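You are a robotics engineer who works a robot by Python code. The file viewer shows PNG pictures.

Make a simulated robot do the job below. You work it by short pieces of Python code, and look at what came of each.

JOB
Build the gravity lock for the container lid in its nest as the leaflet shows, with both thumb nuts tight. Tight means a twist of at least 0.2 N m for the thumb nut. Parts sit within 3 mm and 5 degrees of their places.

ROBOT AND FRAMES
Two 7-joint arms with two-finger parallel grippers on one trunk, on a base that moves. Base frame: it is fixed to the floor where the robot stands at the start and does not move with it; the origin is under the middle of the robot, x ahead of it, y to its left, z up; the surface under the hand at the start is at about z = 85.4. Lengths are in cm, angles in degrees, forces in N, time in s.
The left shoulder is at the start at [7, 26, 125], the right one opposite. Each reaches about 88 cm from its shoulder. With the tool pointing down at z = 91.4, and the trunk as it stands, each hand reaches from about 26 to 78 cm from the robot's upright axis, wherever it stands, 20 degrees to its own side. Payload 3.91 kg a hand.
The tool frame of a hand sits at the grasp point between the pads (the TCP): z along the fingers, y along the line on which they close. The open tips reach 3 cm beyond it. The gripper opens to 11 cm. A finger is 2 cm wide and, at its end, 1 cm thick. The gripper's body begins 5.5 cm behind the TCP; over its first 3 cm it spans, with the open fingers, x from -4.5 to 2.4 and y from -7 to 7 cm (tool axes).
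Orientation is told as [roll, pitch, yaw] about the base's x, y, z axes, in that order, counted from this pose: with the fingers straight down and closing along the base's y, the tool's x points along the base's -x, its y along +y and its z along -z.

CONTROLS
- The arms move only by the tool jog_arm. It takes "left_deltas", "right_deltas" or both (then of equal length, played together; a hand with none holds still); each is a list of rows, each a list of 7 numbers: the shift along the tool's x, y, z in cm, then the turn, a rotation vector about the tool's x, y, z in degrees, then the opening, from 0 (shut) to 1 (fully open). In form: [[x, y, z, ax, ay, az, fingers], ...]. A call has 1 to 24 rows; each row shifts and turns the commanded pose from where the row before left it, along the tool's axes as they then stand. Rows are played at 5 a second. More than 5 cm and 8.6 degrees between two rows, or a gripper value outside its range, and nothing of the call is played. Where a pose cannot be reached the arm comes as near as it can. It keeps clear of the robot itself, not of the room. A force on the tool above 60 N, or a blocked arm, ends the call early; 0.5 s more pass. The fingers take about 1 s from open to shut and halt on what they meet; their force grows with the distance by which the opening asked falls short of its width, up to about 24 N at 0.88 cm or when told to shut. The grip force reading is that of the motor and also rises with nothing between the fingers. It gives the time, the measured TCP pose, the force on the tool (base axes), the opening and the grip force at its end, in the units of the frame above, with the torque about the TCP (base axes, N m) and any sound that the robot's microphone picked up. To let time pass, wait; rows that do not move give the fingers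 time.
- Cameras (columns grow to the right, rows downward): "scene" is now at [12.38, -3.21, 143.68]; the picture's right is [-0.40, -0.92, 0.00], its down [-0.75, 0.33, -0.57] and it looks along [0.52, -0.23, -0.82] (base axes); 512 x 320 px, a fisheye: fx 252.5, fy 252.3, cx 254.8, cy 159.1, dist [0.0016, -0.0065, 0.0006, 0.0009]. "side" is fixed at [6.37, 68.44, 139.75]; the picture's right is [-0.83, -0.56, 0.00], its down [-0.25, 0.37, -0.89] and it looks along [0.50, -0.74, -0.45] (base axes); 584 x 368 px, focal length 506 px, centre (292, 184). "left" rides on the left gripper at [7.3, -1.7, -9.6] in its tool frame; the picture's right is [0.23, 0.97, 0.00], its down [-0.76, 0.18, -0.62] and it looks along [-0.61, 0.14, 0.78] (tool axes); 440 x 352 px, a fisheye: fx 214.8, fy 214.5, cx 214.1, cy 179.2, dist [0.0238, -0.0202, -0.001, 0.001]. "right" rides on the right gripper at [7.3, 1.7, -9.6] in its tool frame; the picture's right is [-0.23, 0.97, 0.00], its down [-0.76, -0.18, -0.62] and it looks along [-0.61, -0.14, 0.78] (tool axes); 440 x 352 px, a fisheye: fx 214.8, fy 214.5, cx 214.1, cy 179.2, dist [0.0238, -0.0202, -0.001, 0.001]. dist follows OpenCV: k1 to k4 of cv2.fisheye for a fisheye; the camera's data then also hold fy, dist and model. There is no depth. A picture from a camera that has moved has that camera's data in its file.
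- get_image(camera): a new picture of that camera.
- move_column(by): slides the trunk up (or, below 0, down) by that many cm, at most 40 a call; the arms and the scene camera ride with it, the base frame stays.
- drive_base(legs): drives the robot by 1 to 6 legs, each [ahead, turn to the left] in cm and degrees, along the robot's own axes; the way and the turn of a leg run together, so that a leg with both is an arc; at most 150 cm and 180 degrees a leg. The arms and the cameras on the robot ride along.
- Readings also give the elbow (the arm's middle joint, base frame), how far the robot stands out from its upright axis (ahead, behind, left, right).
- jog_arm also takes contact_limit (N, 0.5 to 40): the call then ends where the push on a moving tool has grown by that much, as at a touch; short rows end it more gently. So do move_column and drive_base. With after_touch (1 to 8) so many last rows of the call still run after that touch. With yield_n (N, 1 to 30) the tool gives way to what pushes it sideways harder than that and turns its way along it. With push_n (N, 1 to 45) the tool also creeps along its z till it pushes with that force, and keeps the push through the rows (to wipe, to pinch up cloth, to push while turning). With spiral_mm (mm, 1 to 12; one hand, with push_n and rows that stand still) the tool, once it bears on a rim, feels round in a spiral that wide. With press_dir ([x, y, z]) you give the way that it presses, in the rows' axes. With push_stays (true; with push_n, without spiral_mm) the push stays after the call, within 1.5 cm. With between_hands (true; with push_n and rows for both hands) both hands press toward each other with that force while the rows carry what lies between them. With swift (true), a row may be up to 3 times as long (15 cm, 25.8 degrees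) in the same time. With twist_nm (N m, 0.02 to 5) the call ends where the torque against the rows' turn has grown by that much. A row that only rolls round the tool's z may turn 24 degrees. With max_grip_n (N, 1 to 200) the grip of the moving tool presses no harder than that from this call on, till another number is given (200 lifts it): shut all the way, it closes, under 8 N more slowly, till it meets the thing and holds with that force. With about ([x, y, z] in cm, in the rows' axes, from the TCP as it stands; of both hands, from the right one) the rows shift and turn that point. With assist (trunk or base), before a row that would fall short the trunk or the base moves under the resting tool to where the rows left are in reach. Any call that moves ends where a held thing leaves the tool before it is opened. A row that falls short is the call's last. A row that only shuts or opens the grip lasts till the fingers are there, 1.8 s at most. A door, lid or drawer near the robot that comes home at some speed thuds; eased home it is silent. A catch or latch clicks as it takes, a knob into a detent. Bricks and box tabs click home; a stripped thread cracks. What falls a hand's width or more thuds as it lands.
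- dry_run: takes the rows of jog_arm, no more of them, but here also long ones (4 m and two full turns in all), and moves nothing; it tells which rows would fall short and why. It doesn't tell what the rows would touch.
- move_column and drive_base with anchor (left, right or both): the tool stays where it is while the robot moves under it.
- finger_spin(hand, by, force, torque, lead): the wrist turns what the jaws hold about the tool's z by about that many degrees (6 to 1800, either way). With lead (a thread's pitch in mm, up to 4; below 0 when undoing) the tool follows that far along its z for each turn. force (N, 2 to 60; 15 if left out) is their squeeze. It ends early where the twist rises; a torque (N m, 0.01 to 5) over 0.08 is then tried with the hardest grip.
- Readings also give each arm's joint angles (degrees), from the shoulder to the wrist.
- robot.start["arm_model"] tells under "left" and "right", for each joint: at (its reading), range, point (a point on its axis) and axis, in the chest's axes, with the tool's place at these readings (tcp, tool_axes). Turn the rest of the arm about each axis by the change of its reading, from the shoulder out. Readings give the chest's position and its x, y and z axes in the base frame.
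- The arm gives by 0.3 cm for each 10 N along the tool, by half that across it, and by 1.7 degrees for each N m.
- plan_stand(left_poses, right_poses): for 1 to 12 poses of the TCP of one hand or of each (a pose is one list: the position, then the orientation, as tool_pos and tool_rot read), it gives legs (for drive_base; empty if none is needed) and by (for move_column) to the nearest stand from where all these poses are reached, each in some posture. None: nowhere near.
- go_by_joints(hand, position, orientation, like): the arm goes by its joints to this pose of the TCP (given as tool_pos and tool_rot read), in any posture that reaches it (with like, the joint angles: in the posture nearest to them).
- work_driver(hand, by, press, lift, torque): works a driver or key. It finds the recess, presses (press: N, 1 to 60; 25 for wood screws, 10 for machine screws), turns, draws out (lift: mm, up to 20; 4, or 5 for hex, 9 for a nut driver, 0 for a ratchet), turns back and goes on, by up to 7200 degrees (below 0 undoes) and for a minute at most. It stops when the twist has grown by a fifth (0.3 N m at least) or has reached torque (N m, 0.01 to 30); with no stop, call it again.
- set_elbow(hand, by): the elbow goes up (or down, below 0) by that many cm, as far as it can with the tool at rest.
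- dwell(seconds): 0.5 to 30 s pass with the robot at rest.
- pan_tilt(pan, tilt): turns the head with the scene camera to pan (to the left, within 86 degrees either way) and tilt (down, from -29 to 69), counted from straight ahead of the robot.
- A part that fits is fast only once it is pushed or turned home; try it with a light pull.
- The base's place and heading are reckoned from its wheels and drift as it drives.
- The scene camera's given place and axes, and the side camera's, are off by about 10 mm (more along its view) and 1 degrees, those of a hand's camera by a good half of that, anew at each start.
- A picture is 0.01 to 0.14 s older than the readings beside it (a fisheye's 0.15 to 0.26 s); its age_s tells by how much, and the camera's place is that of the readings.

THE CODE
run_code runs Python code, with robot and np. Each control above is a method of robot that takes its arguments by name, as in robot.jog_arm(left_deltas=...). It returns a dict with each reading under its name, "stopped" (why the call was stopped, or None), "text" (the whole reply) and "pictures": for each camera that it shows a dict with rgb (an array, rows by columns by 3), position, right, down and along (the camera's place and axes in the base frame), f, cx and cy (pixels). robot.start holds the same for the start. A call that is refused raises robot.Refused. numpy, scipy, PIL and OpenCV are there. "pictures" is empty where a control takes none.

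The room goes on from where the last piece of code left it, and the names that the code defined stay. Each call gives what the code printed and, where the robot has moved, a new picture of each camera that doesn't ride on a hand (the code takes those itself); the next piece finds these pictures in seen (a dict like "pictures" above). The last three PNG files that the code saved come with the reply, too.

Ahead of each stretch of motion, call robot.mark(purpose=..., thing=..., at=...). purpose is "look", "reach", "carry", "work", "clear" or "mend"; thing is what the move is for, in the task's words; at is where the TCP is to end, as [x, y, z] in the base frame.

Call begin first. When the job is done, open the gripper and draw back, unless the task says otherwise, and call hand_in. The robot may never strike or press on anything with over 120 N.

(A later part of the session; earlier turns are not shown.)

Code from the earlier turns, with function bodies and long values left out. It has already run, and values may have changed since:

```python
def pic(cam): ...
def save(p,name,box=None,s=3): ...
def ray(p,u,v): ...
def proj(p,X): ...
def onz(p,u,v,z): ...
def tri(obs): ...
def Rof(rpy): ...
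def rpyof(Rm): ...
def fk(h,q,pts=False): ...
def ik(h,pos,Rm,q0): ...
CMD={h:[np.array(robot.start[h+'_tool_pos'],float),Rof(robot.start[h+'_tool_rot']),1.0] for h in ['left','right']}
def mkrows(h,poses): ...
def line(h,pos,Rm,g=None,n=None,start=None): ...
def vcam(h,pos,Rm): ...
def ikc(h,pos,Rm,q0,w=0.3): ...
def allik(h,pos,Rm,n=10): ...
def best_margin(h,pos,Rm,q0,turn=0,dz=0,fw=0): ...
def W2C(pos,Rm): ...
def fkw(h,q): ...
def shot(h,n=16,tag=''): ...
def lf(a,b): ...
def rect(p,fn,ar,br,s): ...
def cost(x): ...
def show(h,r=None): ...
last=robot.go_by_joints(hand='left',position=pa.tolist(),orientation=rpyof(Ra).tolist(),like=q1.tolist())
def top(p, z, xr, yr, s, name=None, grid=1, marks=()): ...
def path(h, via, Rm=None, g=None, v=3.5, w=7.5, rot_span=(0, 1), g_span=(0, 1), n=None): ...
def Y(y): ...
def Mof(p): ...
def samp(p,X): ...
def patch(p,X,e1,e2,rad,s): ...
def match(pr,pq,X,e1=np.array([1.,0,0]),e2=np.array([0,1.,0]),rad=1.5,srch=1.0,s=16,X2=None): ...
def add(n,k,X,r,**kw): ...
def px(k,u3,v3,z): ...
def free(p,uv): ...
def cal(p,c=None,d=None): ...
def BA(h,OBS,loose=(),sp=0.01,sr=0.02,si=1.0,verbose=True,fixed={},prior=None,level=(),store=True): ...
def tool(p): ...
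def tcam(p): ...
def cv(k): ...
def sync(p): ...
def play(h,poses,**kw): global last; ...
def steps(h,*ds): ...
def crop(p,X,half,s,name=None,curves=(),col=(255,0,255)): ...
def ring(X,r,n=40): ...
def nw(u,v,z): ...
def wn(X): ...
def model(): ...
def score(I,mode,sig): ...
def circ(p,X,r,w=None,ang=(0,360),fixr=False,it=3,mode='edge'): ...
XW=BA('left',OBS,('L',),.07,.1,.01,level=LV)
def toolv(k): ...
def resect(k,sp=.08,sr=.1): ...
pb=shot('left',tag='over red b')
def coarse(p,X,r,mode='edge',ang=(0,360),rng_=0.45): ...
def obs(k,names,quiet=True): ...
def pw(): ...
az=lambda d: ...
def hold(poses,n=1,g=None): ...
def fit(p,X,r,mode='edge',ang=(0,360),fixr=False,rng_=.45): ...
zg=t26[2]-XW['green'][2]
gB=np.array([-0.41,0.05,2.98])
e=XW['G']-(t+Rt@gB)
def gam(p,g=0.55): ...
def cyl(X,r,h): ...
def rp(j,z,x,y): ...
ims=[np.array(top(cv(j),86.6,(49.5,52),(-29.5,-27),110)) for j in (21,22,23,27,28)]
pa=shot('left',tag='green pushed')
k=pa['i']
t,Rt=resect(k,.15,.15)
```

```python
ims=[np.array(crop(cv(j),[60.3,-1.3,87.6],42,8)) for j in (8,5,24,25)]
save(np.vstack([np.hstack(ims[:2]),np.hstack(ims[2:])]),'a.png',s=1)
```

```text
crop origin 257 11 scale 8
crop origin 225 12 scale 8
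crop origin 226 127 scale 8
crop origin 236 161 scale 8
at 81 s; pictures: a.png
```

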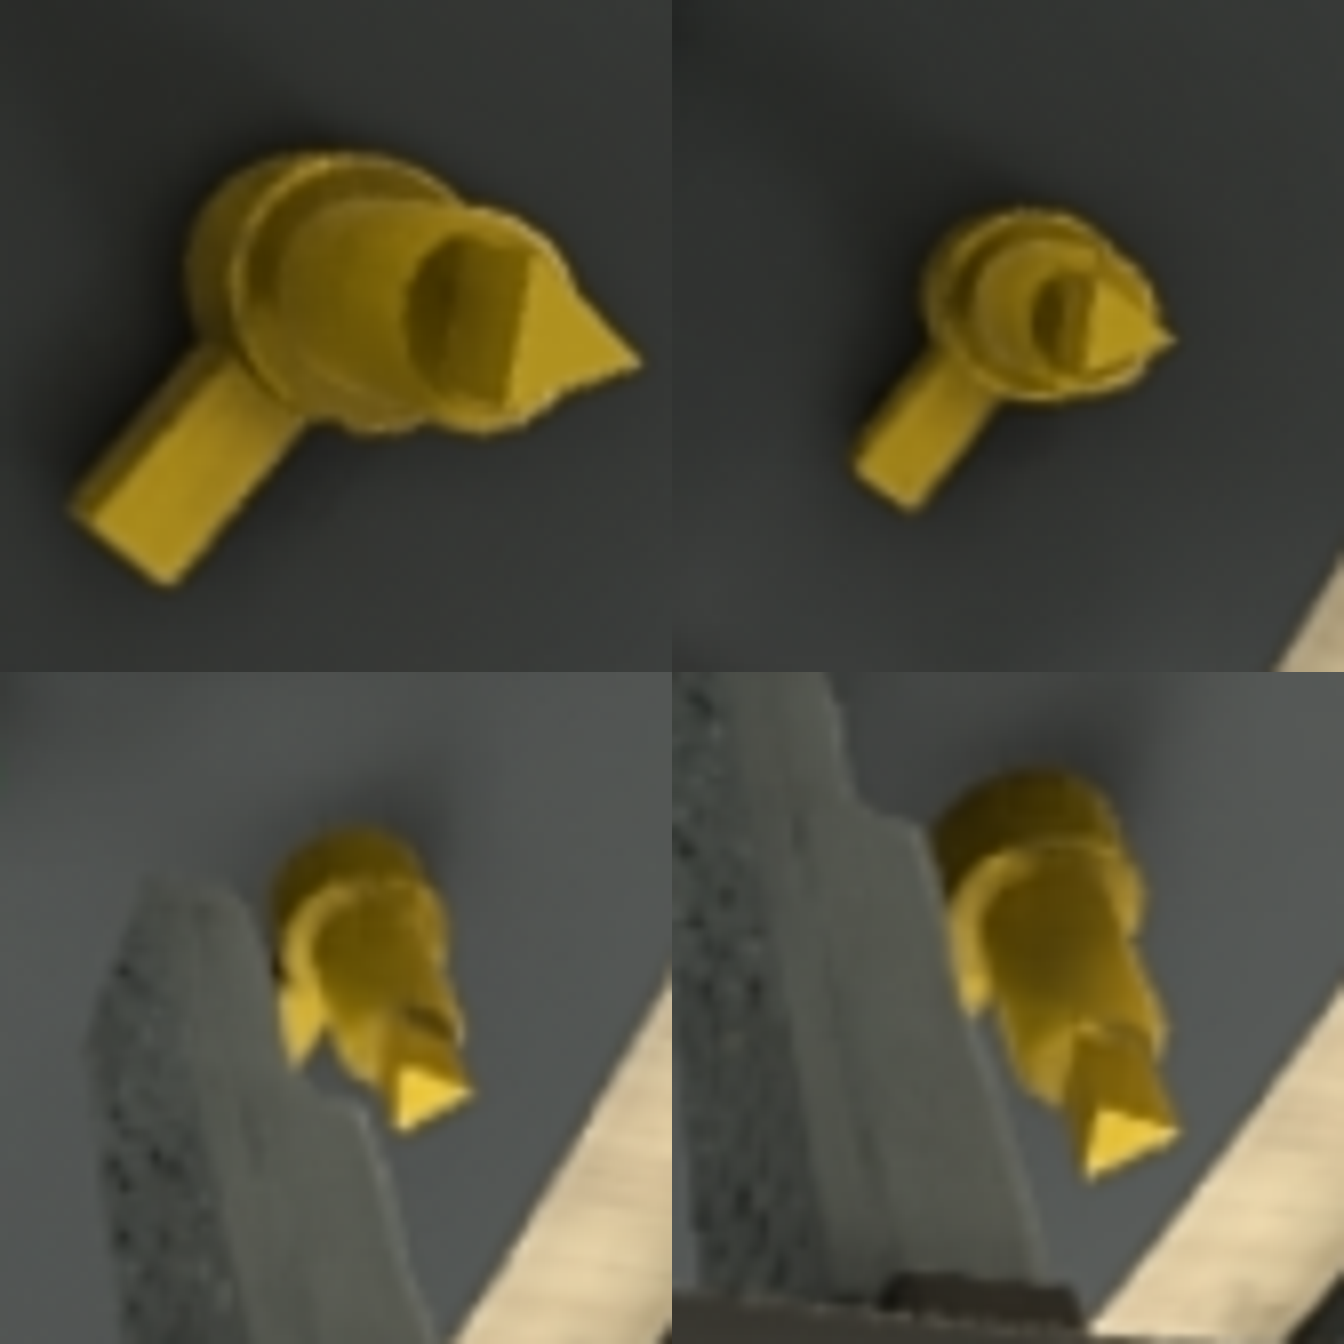

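```python
org={8:(257,11,0,0),5:(225,12,672,0),24:(226,127,0,672),25:(236,161,672,672)}
def o_(j,u,v): a=org[j];return (cv(j),a[0]+(u-a[2]+.5)/8-.5,a[1]+(v-a[3]+.5)/8-.5)
T=[tri([o_(8,531,247),o_(5,1097,273),o_(24,398,1065),o_(25,1098,1106)]),tri([o_(8,645,364),o_(5,1179,339),o_(24,477,1091),o_(25,1184,1133)]),tri([o_(8,507,407),o_(5,1087,368),o_(24,398,1137),o_(25,1087,1182)])]
for a in T: print(a)
ca=np.mean([a[0] for a in T],0);print(ca)
for z in (86.2,86.3,86.4):
    a=[onz(*o_(j,u,v),z) for j,u,v in [(8,86,524),(8,169,591),(5,853,468),(5,911,515)]];print(z,np.round(a,2).tolist(),az(np.mean(a,0)-ca))
def cammodel(c,a,up=1,z0=85.78):
    c=np.array([c[0],c[1],z0]);Z=np.array([0,0,up]);d=np.array([np.cos(np.radians(a)),np.sin(np.radians(a)),0]);n=np.array([-d[1],d[0],0])
    return [ring(c,1.0),ring(c+1.2*Z,1.0),ring(c+3.1*Z,.7),[c+.4*Z+d*s+n*w for s,w in [(.9,.4),(2.6,.4),(2.6,-.4),(.9,-.4)]]]
ims=[np.array(crop(cv(j),[60.3,-1.3,87.6],42,8,None,cammodel(ca,165))) for j in (8,5,24,25)]
save(np.vstack([np.hstack(ims[:2]),np.hstack(ims[2:])]),'a.png',s=1)
ims=[np.array(top(cv(j),87.2,(46,51),(-23.5,-20),90)) for j in (13,14,22,23)];save(np.hstack(ims),'b.png',s=1)
```

```text
(array([61.14, -1.3 , 89.63]), [array([-0.1, -0. ]), array([-0.3, -0. ]), array([ 0.4, -0.1]), array([-0.1,  0.2])])
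(array([60.9 , -2.24, 89.62]), [array([ 0.2, -0. ]), array([0.1, 0.1]), array([-0.2,  0.1]), array([-0. , -0.1])])
(array([60.27, -1.53, 89.71]), [array([ 0.5, -0.4]), array([-0.3,  0.4]), array([ 0. , -0.2]), array([-0. ,  0.2])])
[60.77 -1.69 89.65]
86.2 [[58.33, -0.62, 86.2], [58.1, -1.4, 86.2], [58.34, -0.61, 86.2], [58.07, -1.38, 86.2]] 165.0899656821607
86.3 [[58.34, -0.59, 86.3], [58.11, -1.37, 86.3], [58.35, -0.59, 86.3], [58.08, -1.36, 86.3]] 164.4783391929374
86.4 [[58.35, -0.57, 86.4], [58.12, -1.33, 86.4], [58.36, -0.57, 86.4], [58.09, -1.34, 86.4]] 163.86519025327277
crop origin 257 11 scale 8
crop origin 225 12 scale 8
crop origin 226 127 scale 8
crop origin 236 161 scale 8
at 81 s; pictures: a.png, b.png
```

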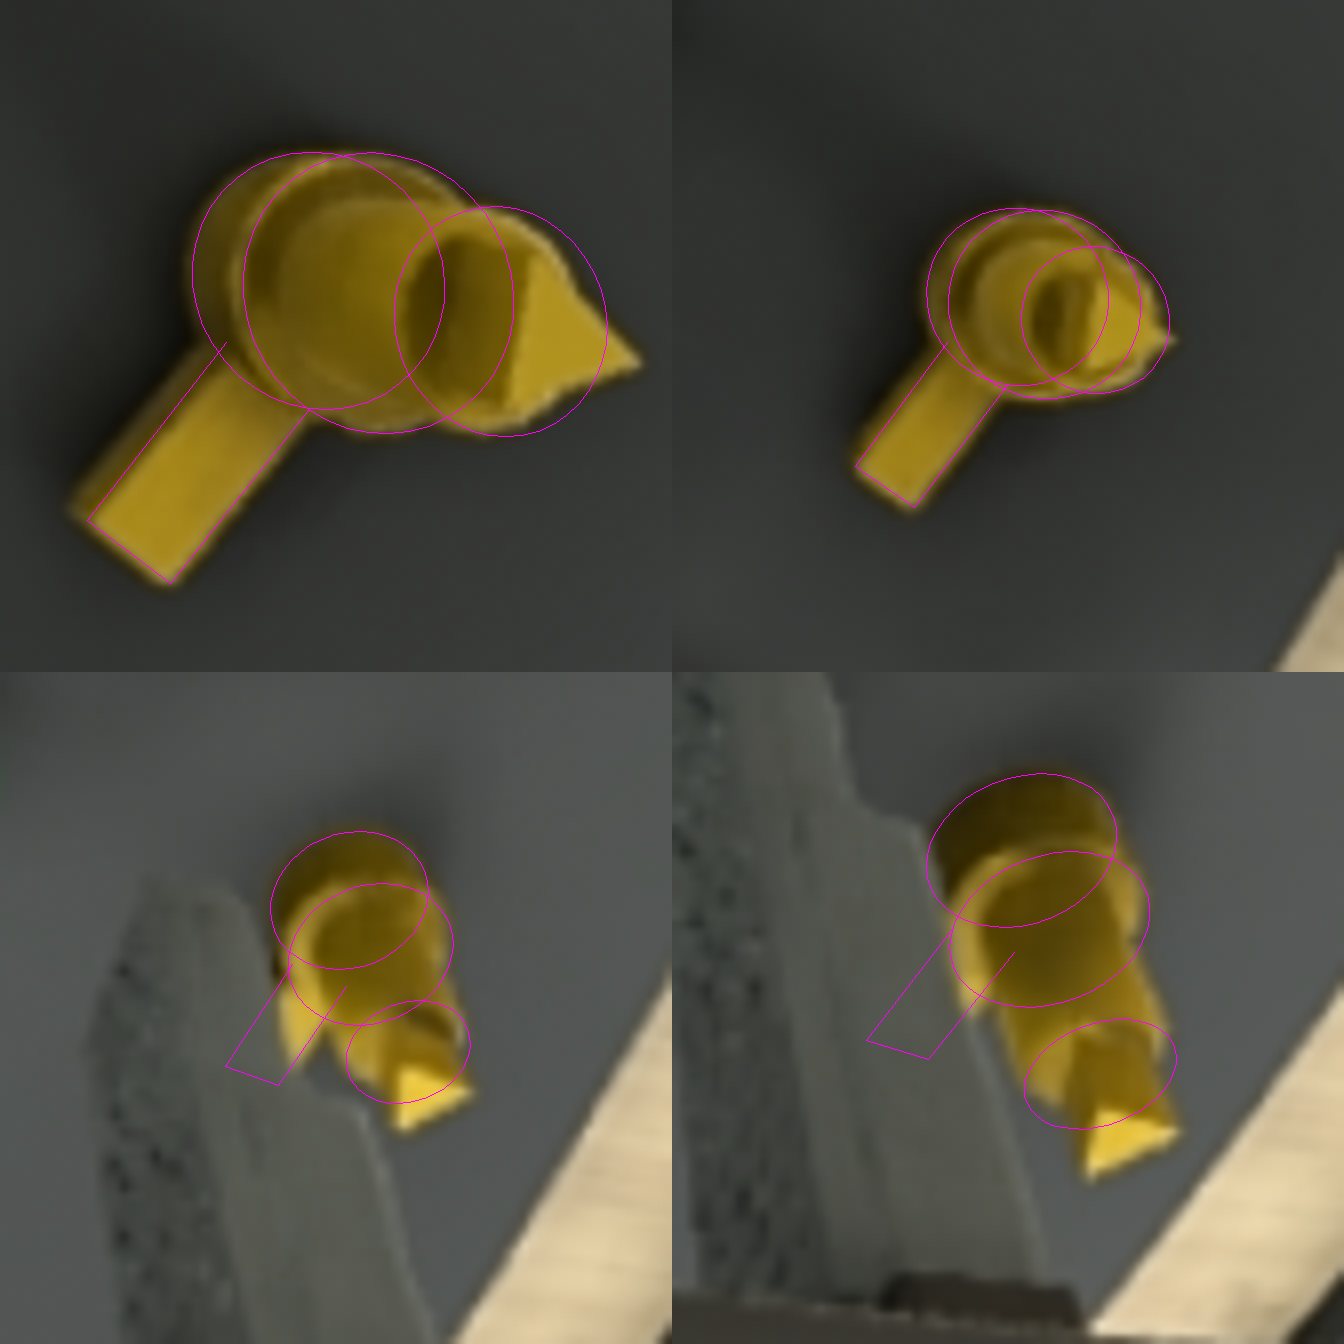

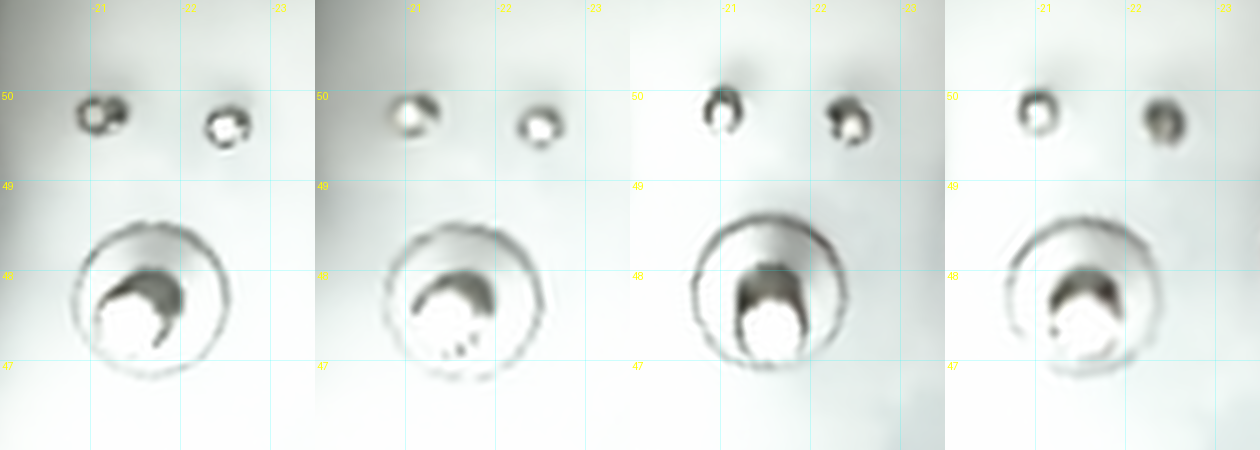

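```python
t,Rt=toolv(30);CMD['left'][0]=t-[0,0,.15];CMD['left'][1]=Y(175.2)
robot.mark(purpose="clear",thing="green buffer",at=[51.15,-28.24,94.5])
play('left',steps('left',(0,0,.15,.14),(0,0,0,.175),(0,0,0.05,.185),(0,0,1,.185),(0,0,2.0,.185),(0,0,1.5,.2),(0,0,.3,.22)))
pa=shot('left',tag='green released');k=pa['i'];obs(k,['n1','n2','n4','k2','k3','cC']);t,Rt=resect(k,.3,.15)
save(pa,'a.png')
CMD['left'][1]=Y(last['left_tool_rot'][2]);CMD['left'][0]=np.r_[t[:2],last['left_tool_pos'][2]-.1]
robot.mark(purpose="reach",thing="yellow key cam",at=[60.77,-1.67,89.9])
play('left',hold(path('left',[(52,-26,97.5),(60.77,-1.67,98.5),(60.77,-1.67,94)],Y(-85),0.28,v=4,w=8.3),2))
pa=shot('left',tag='over cam');k=pa['i'];save(pa,'b.png');sync(pa)
```

```text
t 82.9 stop: None | pos [51.18, -28.17, 94.38] rot [-0.1, 0.0, 174.6] F [0.3, 0.4, -0.7] T [-0.04, -0.02, 0.03] w 2.45 gf 0.0 
   q [95.7, -9.3, -114.9, 59.4, -70.3, 17.6, 3.1] cmd [ 51.18 -28.24  94.34] [  0.    0.  175.2] chest z 125.03 {"left joints allow a turn about the tool's z of": [200.0, -180.0]}
31 n1:[-0.08  0.21] r0.405 n2:[-0.11  0.07] r0.374 n4:[-0.23  0.28] r0.389 k2:[-0.1   0.08] r0.685 k3:[-0.08  0.11] r0.465 cC:[-0.16  0.2 ] r0.889
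resect 31 d [ 0.05 -0.09 -0.11 -0.05 -0.14  0.07] res [-0.05 -0.04 -0.05 -0.18 -0.04 -0.16 -0.05  0.05  0.32  0.17 -0.03  0.08] 
  tool [ 51.22 -28.25  94.18] [ -0.19   0.18 174.59]
t 86.3 stop: None | pos [60.74, -1.71, 94.14] rot [-0.1, 0.2, -85.4] F [1.4, -0.3, -0.2] T [-0.03, -0.04, -0.01] w 3.04 gf 0.2 
   q [98.9, 32.3, -115.7, 95.2, -68.7, 5.7, 94.9] cmd [60.77 -1.67 94.  ] [  0.   0. -85.] chest z 125.09 {'left_mean force': [0.34, -0.13, -0.32], 'right_mean force': [0.41, 0.3, -0.65], "left joints allow a turn about the tool's z of": [270.0, -80.0]}
tool [60.64 -1.84 93.97] [ -0.02   0.11 -85.26] minus cmd [-0.13 -0.17 -0.03]
at 86 s; pictures: scene, side, a.png, b.png
```

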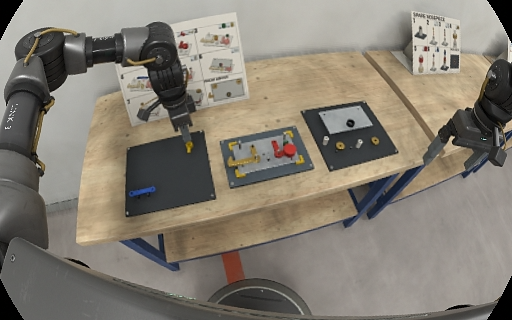

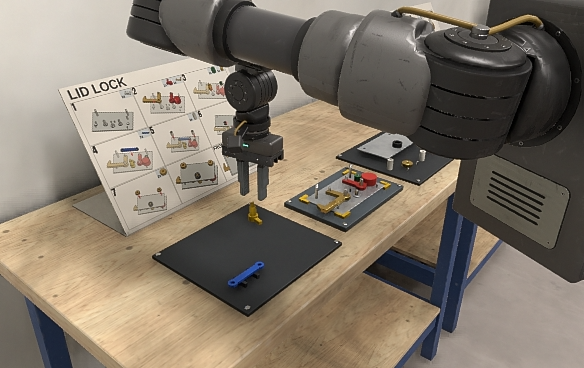

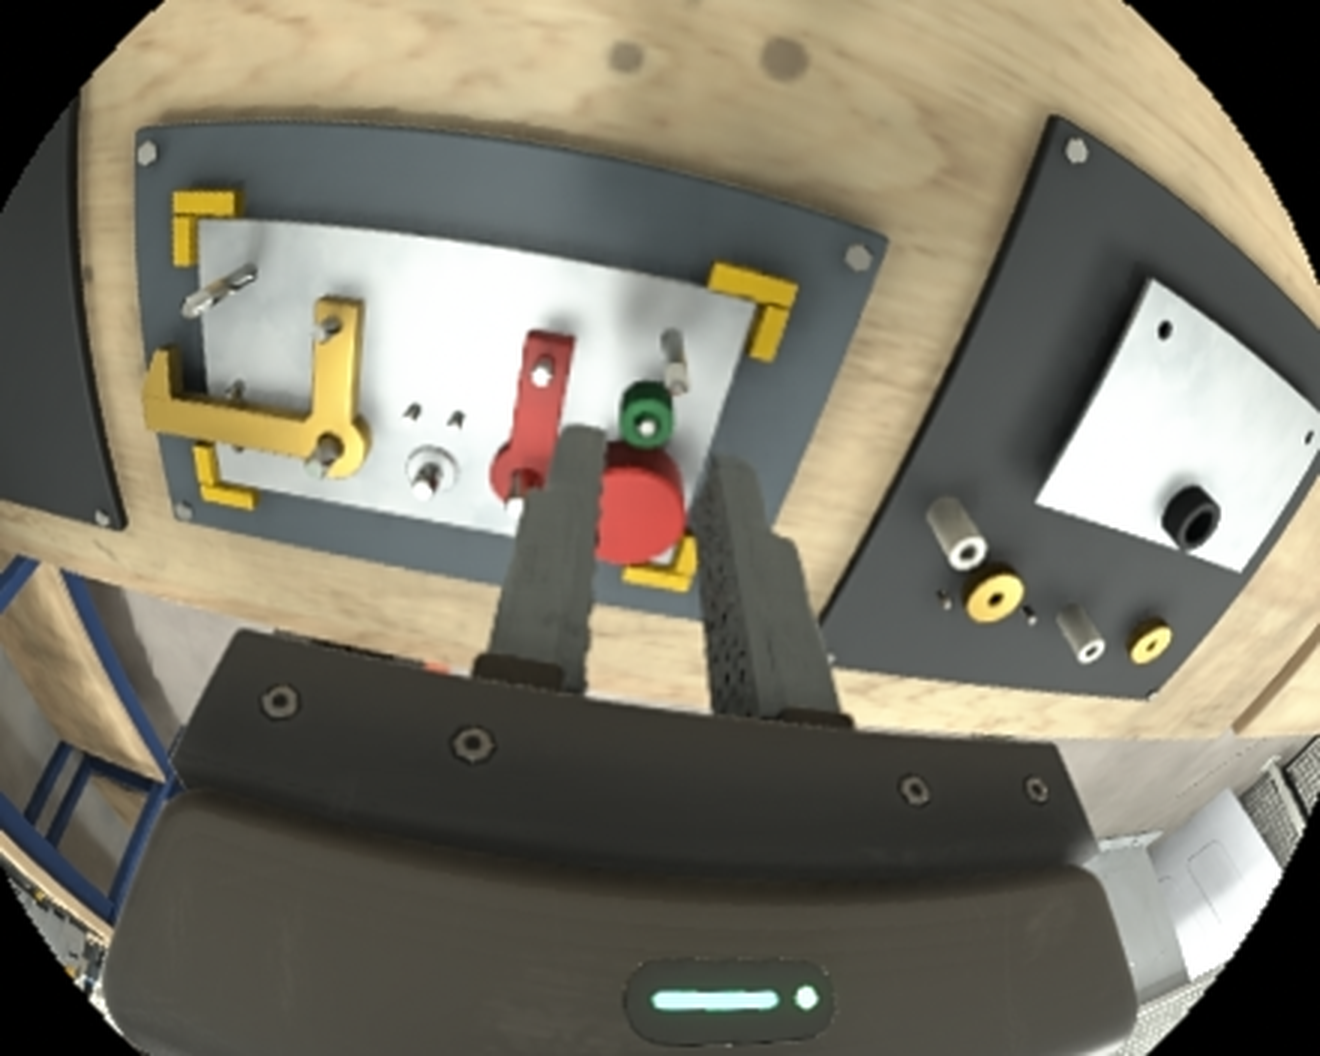

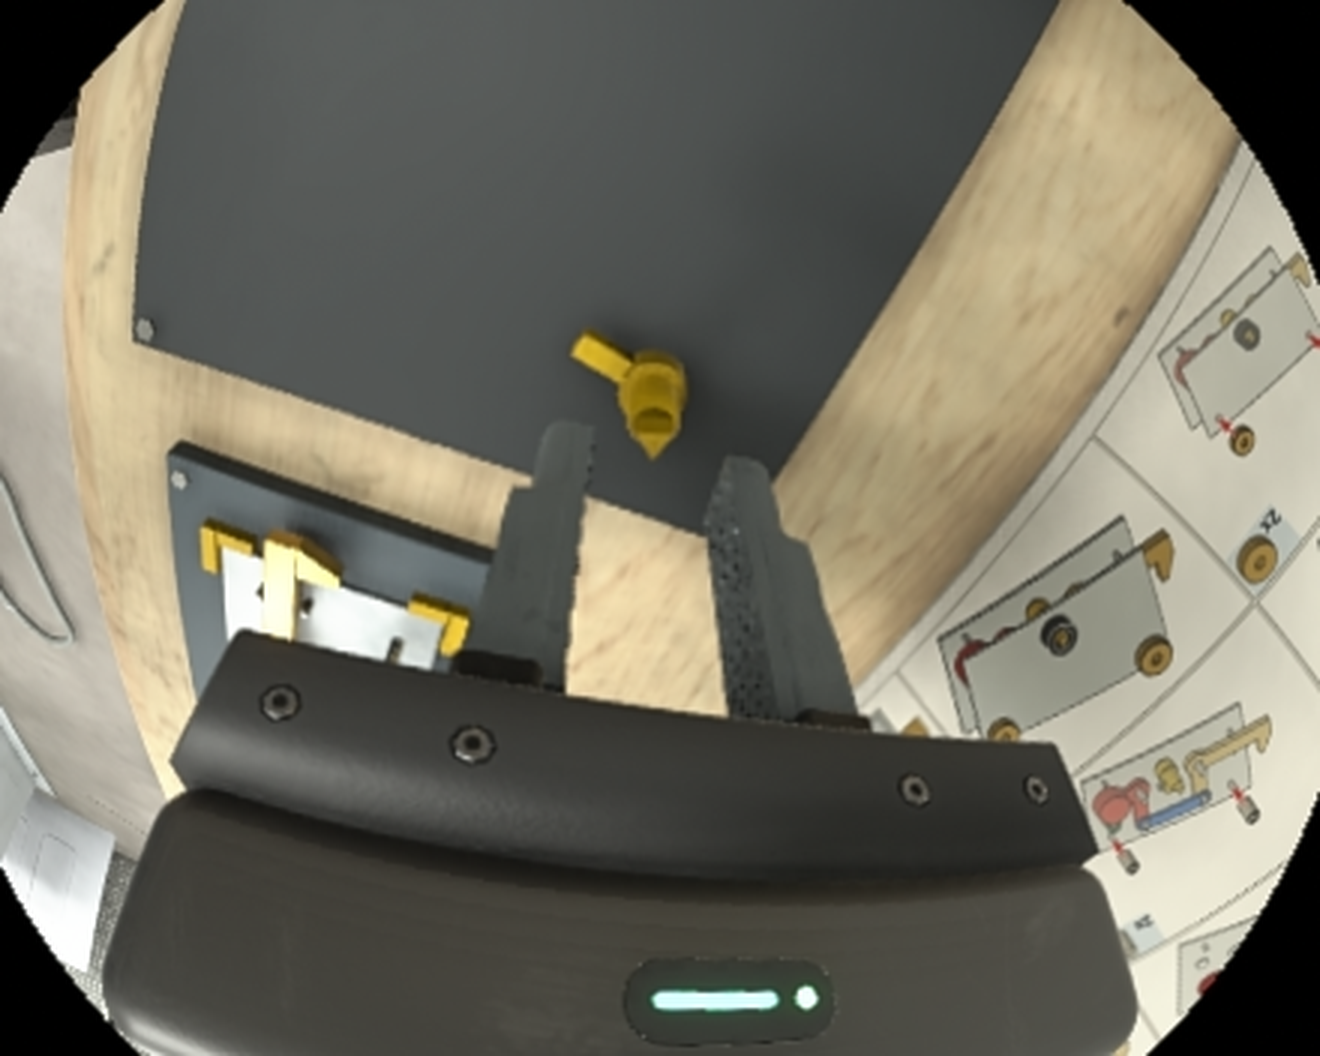

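```python
def cammodel(c,a,up=1):
    c=np.array(c,float);Z=np.array([0,0,up]);U=lambda a:np.array([np.cos(np.radians(a)),np.sin(np.radians(a)),0]);d=U(a);n=U(a+90)
    return [ring(c,1.0),ring(c+1.0*Z,1.0),ring(c+2.9*Z,.7),[c+.4*Z+d*s+n*w for s,w in [(.9,.4),(2.6,.4),(2.6,-.4),(.9,-.4)]],[c+3.87*Z+.53*U(a+120*i) for i in range(4)]]
obs(k,['b3','n4']);t,Rt=resect(k,.1,.1);ca=np.array([60.77,-1.67,85.78])
i1=crop(cv(k),ca+[-.5,0,1.5],42,8,None,cammodel(ca,165))
CMD['left'][0]=t.copy()
play('left',hold(path('left',[(*ca[:2],92.5),(*ca[:2],89.9)],Y(-85),0.22,v=1.8),2),contact_limit=6)
pa=shot('left',tag='cam astride');k=pa['i'];obs(k,['b3','n4']);t,Rt=resect(k,.1,.1)
i2=crop(cv(k),ca+[-.5,0,1.5],42,8,None,cammodel(ca,165));save(np.hstack([i1,i2]),'a.png',s=1);print(Rt.T@(ca-t))
```

```text
32 b3:[ 0.06 -0.06] r0.405 n4:[-0.02 -0.02] r0.375
resect 32 d [0.04 0.1  0.09 0.03 0.01 0.04] res [-0.19 -0.12  0.21  0.11] 
  tool [60.69 -1.73 94.05] [ -0.03   0.14 -85.23]
crop origin 169 90 scale 8
t 88.6 stop: None | pos [60.89, -1.6, 89.92] rot [-0.2, 0.2, -85.4] F [0.5, 0.2, 0.2] T [0.01, -0.02, 0.02] w 2.41 gf 0.0 
   q [94.1, 31.6, -116.5, 92.1, -65.8, 2.7, 92.8] cmd [60.77 -1.67 89.9 ] [  0.   0. -85.] chest z 125.08 {'left_mean force': [-0.4, 0.51, -0.33], 'right_mean force': [0.06, -0.17, 0.13], "left joints allow a turn about the tool's z of": [270.0, -80.0]}
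33 b3:[ 0.07 -0.01] r0.401 n4:[ 0.04 -0.01] r0.385
resect 33 d [-0.03  0.03  0.02  0.03  0.02  0.01] res [-0.09  0.01  0.08 -0.02] 
  tool [60.83 -1.64 89.85] [ -0.24   0.2  -85.38]
crop origin 166 117 scale 8
[-0.04 -0.04  4.07]
at 89 s; pictures: scene, side, a.png
```

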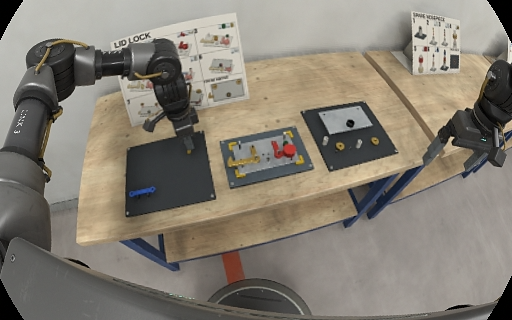

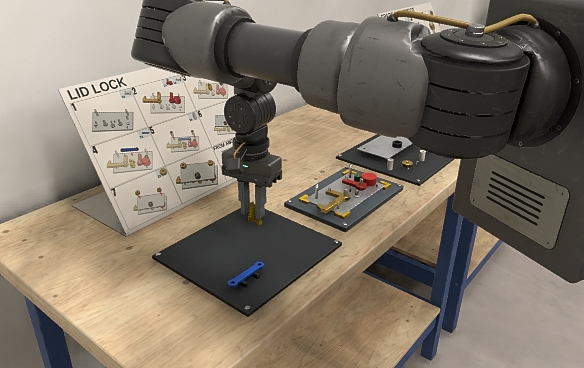

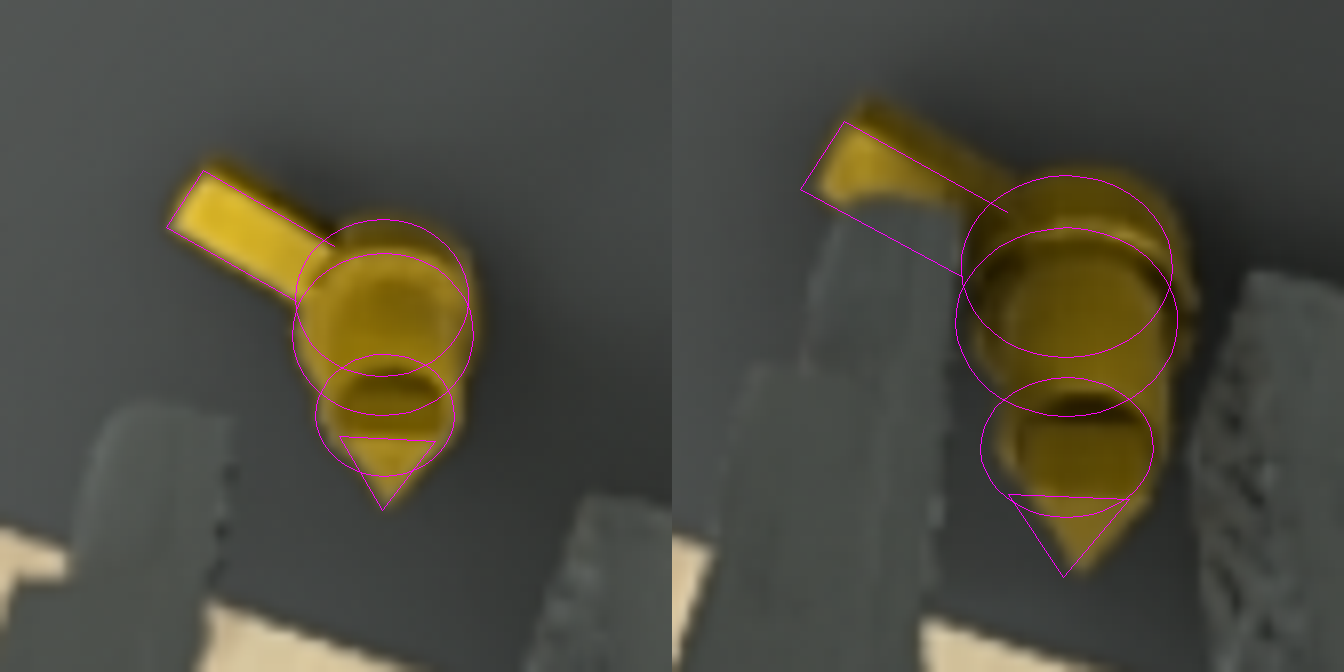

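```python
play('left',steps('left',(.1,0.02,0,0.2),(0,0,0,0.0)))
pa=shot('left',tag='cam gripped');k=pa['i'];obs(k,['b3','n4']);t,Rt=resect(k,.1,.1)
assert 1.1<last['left_grip_width']<1.5
robot.mark(purpose="carry",thing="yellow key cam",at=[47.54,-21.55,90.95])
play('left',hold(path('left',[(60.85,-1.65,97.5),(47.54,-21.55,98.5),(47.54,-21.55,95)],(Y(-255.4),-170.4),rot_span=(0.06,.97),w=8.4),2))
pb=shot('left',tag='cam hover');k=pb['i'];save(pb,'a.png');sync(pb)
save(np.hstack([crop(gam(tcam(q),.8),[.3,-.6,2.5],42,8,None,cammodel([0.03,0.02,4.07],-70,-1)) for q in (pa,pb)]),'b.png',s=1)
```

```text
t 89.3 stop: None | pos [60.98, -1.58, 89.93] rot [-0.3, 0.1, -85.4] F [0.0, -0.1, 0.5] T [0.02, -0.01, -0.02] w 1.77 gf 23.9 
   q [94.1, 31.6, -116.5, 91.8, -65.8, 2.9, 92.6] cmd [60.87 -1.65 89.9 ] [  0.   0. -85.] chest z 125.08 {"left joints allow a turn about the tool's z of": [270.0, -80.0]}
34 b3:[-0.03 -0.13] r0.389 n4:[-0.03 -0.05] r0.354
resect 34 d [ 0.09  0.15  0.06 -0.02 -0.01 -0.01] res [ 0.   -0.17  0.01  0.18] 
  tool [60.96 -1.61 89.83] [ -0.24   0.25 -85.33]
Traceback (most recent call last):
  File "code46", line 4, in <module>
    assert 1.1<last['left_grip_width']<1.5
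           ^^^^^^^^^^^^^^^^^^^^^^^^^^^^^^^
AssertionError
at 89 s; pictures: scene, side
```

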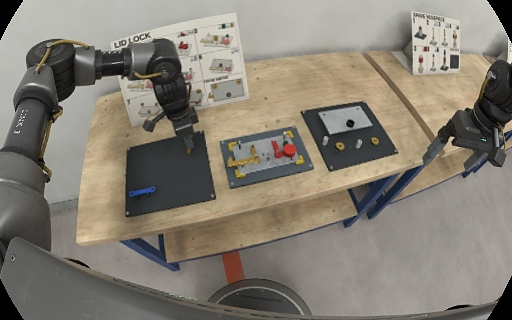

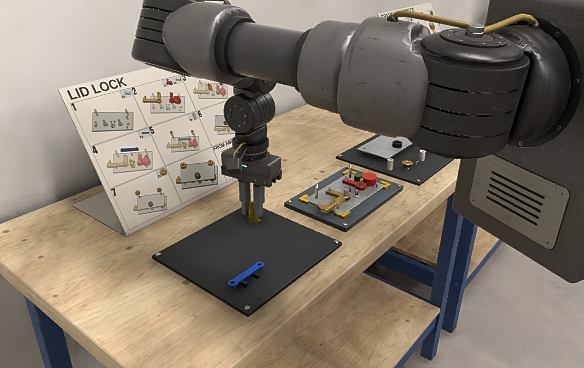

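```python
pb=shot('left',tag='cam gripped2')
save(np.hstack([crop(gam(tcam(q),.8),[.3,-.6,2.5],42,8,None,cammodel([0.03,0.02,4.07],-70,-1)) for q in (pa,pb)]),'b.png',s=1)
Ds=shot('side');crop(Ds,[60.8,-1.7,88],24,20,'a.png')
```

```text
crop origin 166 114 scale 8
crop origin 166 114 scale 8
crop origin 239 192 scale 20
at 89 s; pictures: b.png, a.png
```

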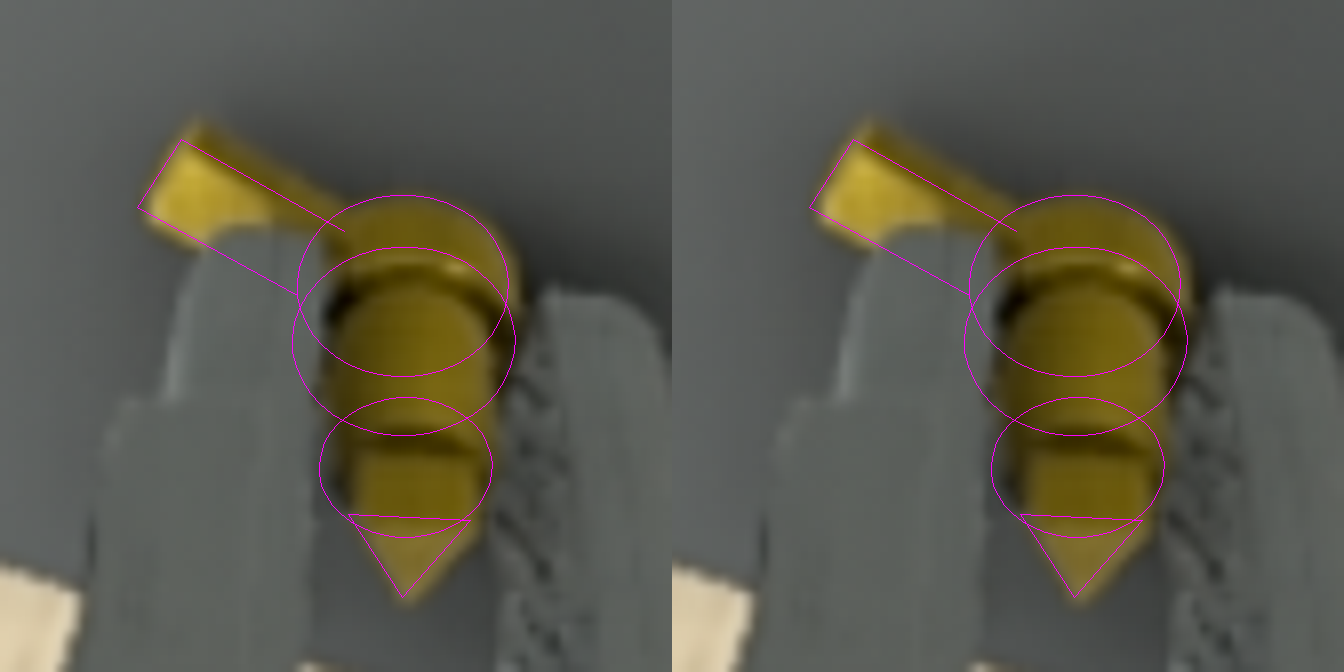

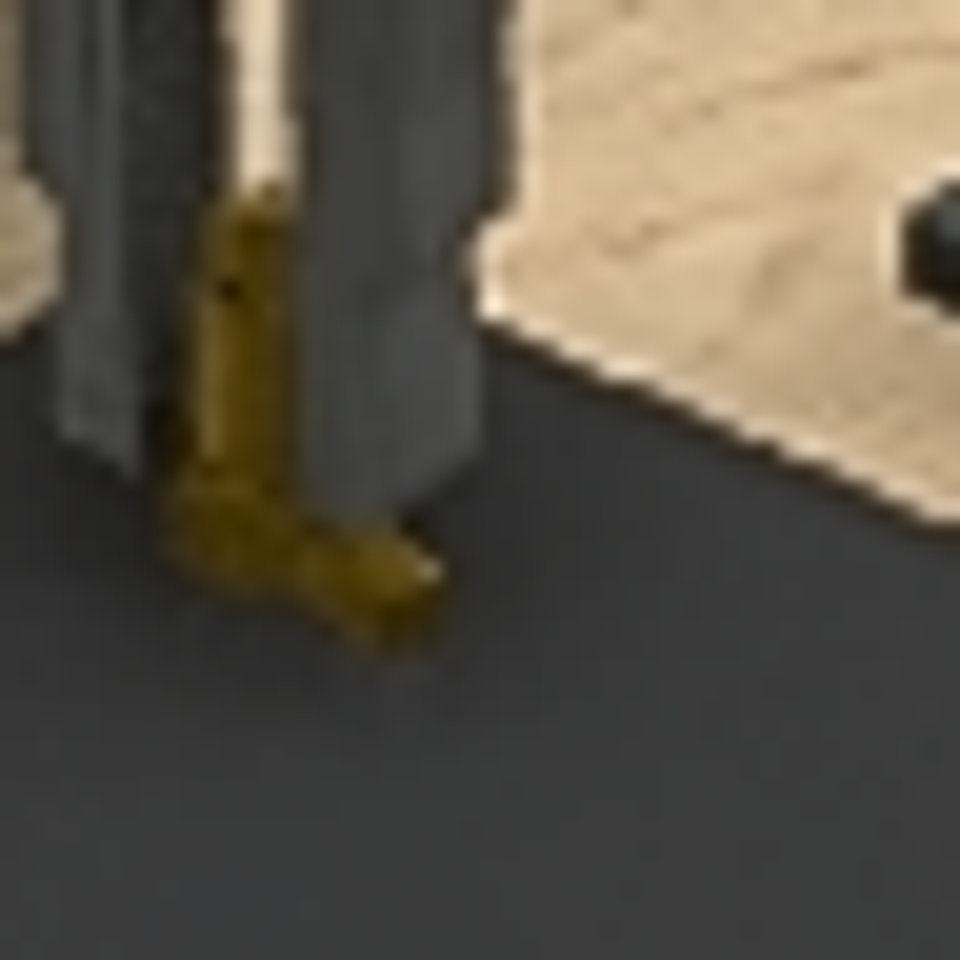

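```python
robot.mark(purpose="mend",thing="yellow key cam",at=[60.96,-1.61,90.25])
play('left',steps('left',(0,0,0,0.215),(0,0,.3),(0,0,.1),(0,0,0),(0,0,0,0.0)))
pa=shot('left',tag='cam gripped3');k=pa['i'];obs(k,['b3','n4']);t,Rt=resect(k,.1,.1)
crop(gam(tcam(pa),.8),[.3,-.6,2.5],42,10,'a.png',cammodel([0.03,0.02,4.47],-70,-1))
```

```text
t 91.1 stop: None | pos [60.9, -1.6, 90.24] rot [-0.2, 0.1, -85.4] F [-0.5, 0.4, -0.7] T [-0.03, -0.02, 0.01] w 1.24 gf 24.1 
   q [94.5, 31.6, -116.3, 92.0, -66.2, 3.1, 92.7] cmd [60.87 -1.65 90.3 ] [  0.   0. -85.] chest z 125.08 {'left_mean force': [-0.08, 0.01, 0.21], 'right_mean force': [-0.13, -0.19, -0.01], "left joints allow a turn about the tool's z of": [270.0, -80.0]}
36 b3:[-0.16 -0.22] r0.433 n4:[-0.16 -0.19] r0.374
resect 36 d [ 0.13  0.18 -0.01  0.02 -0.03  0.  ] res [-0.03 -0.15  0.06  0.13] 
  tool [60.99 -1.57 90.29] [ -0.18   0.28 -85.37]
crop origin 166 114 scale 10
at 91 s; pictures: scene, side, a.png
```

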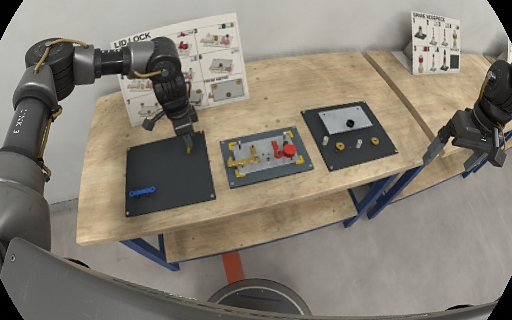

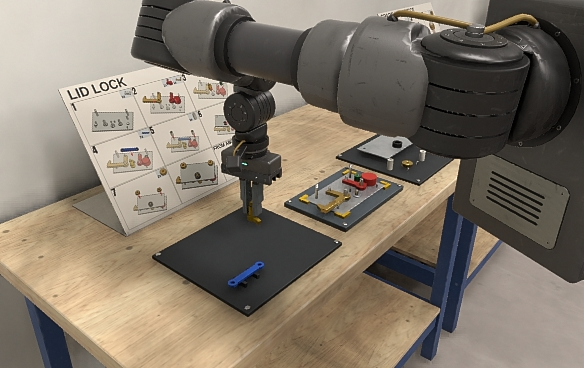

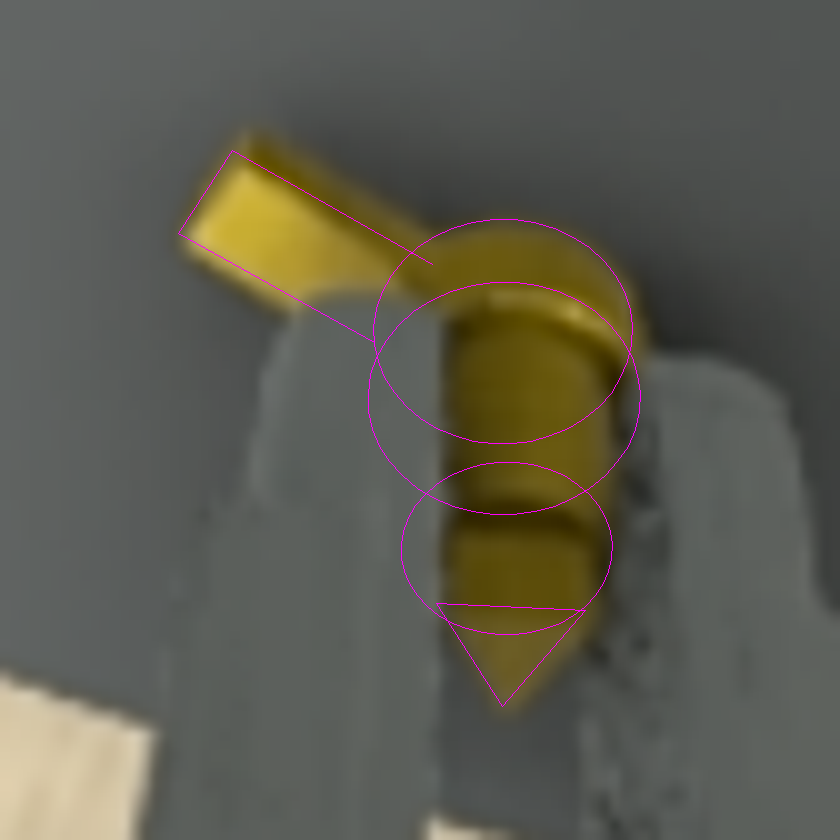

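```python
robot.mark(purpose="carry",thing="yellow key cam",at=[47.54,-21.55,91.35])
CMD['left'][0]=t.copy()
play('left',hold(path('left',[(60.99,-1.57,98),(47.54,-21.55,99),(47.54,-21.55,95.5)],(Y(-255.4),-170.4),rot_span=(0.06,.97),w=8.4),2))
pb=shot('left',tag='cam hover');k=pb['i'];save(pb,'a.png');sync(pb)
save(np.hstack([crop(gam(tcam(q),.8),[.3,-.6,2.5],42,8,None,cammodel([-0.02,0.06,4.5],-70,-1)) for q in (pa,pb)]),'b.png',s=1)
```

```text
t 96.5 stop: None | pos [47.61, -21.4, 95.58] rot [0.2, -0.1, 104.5] F [0.2, 0.2, -0.4] T [-0.01, -0.03, -0.01] w 1.24 gf 24.1 
   q [107.7, -2.2, -127.1, 90.7, -52.1, 17.4, -44.6] cmd [ 47.54 -21.55  95.5 ] [  0.    0.  104.6] chest z 124.97 {'left_mean force': [0.03, -0.5, -0.43], 'right_mean force': [0.26, -0.12, 0.07], "left joints allow a turn about the tool's z of": [130.0, -230.0]}
tool [ 47.51 -21.48  95.44] [ -0.06  -0.13 104.51] minus cmd [-0.03  0.07 -0.06]
crop origin 166 114 scale 8
crop origin 166 114 scale 8
at 97 s; pictures: scene, side, a.png, b.png
```

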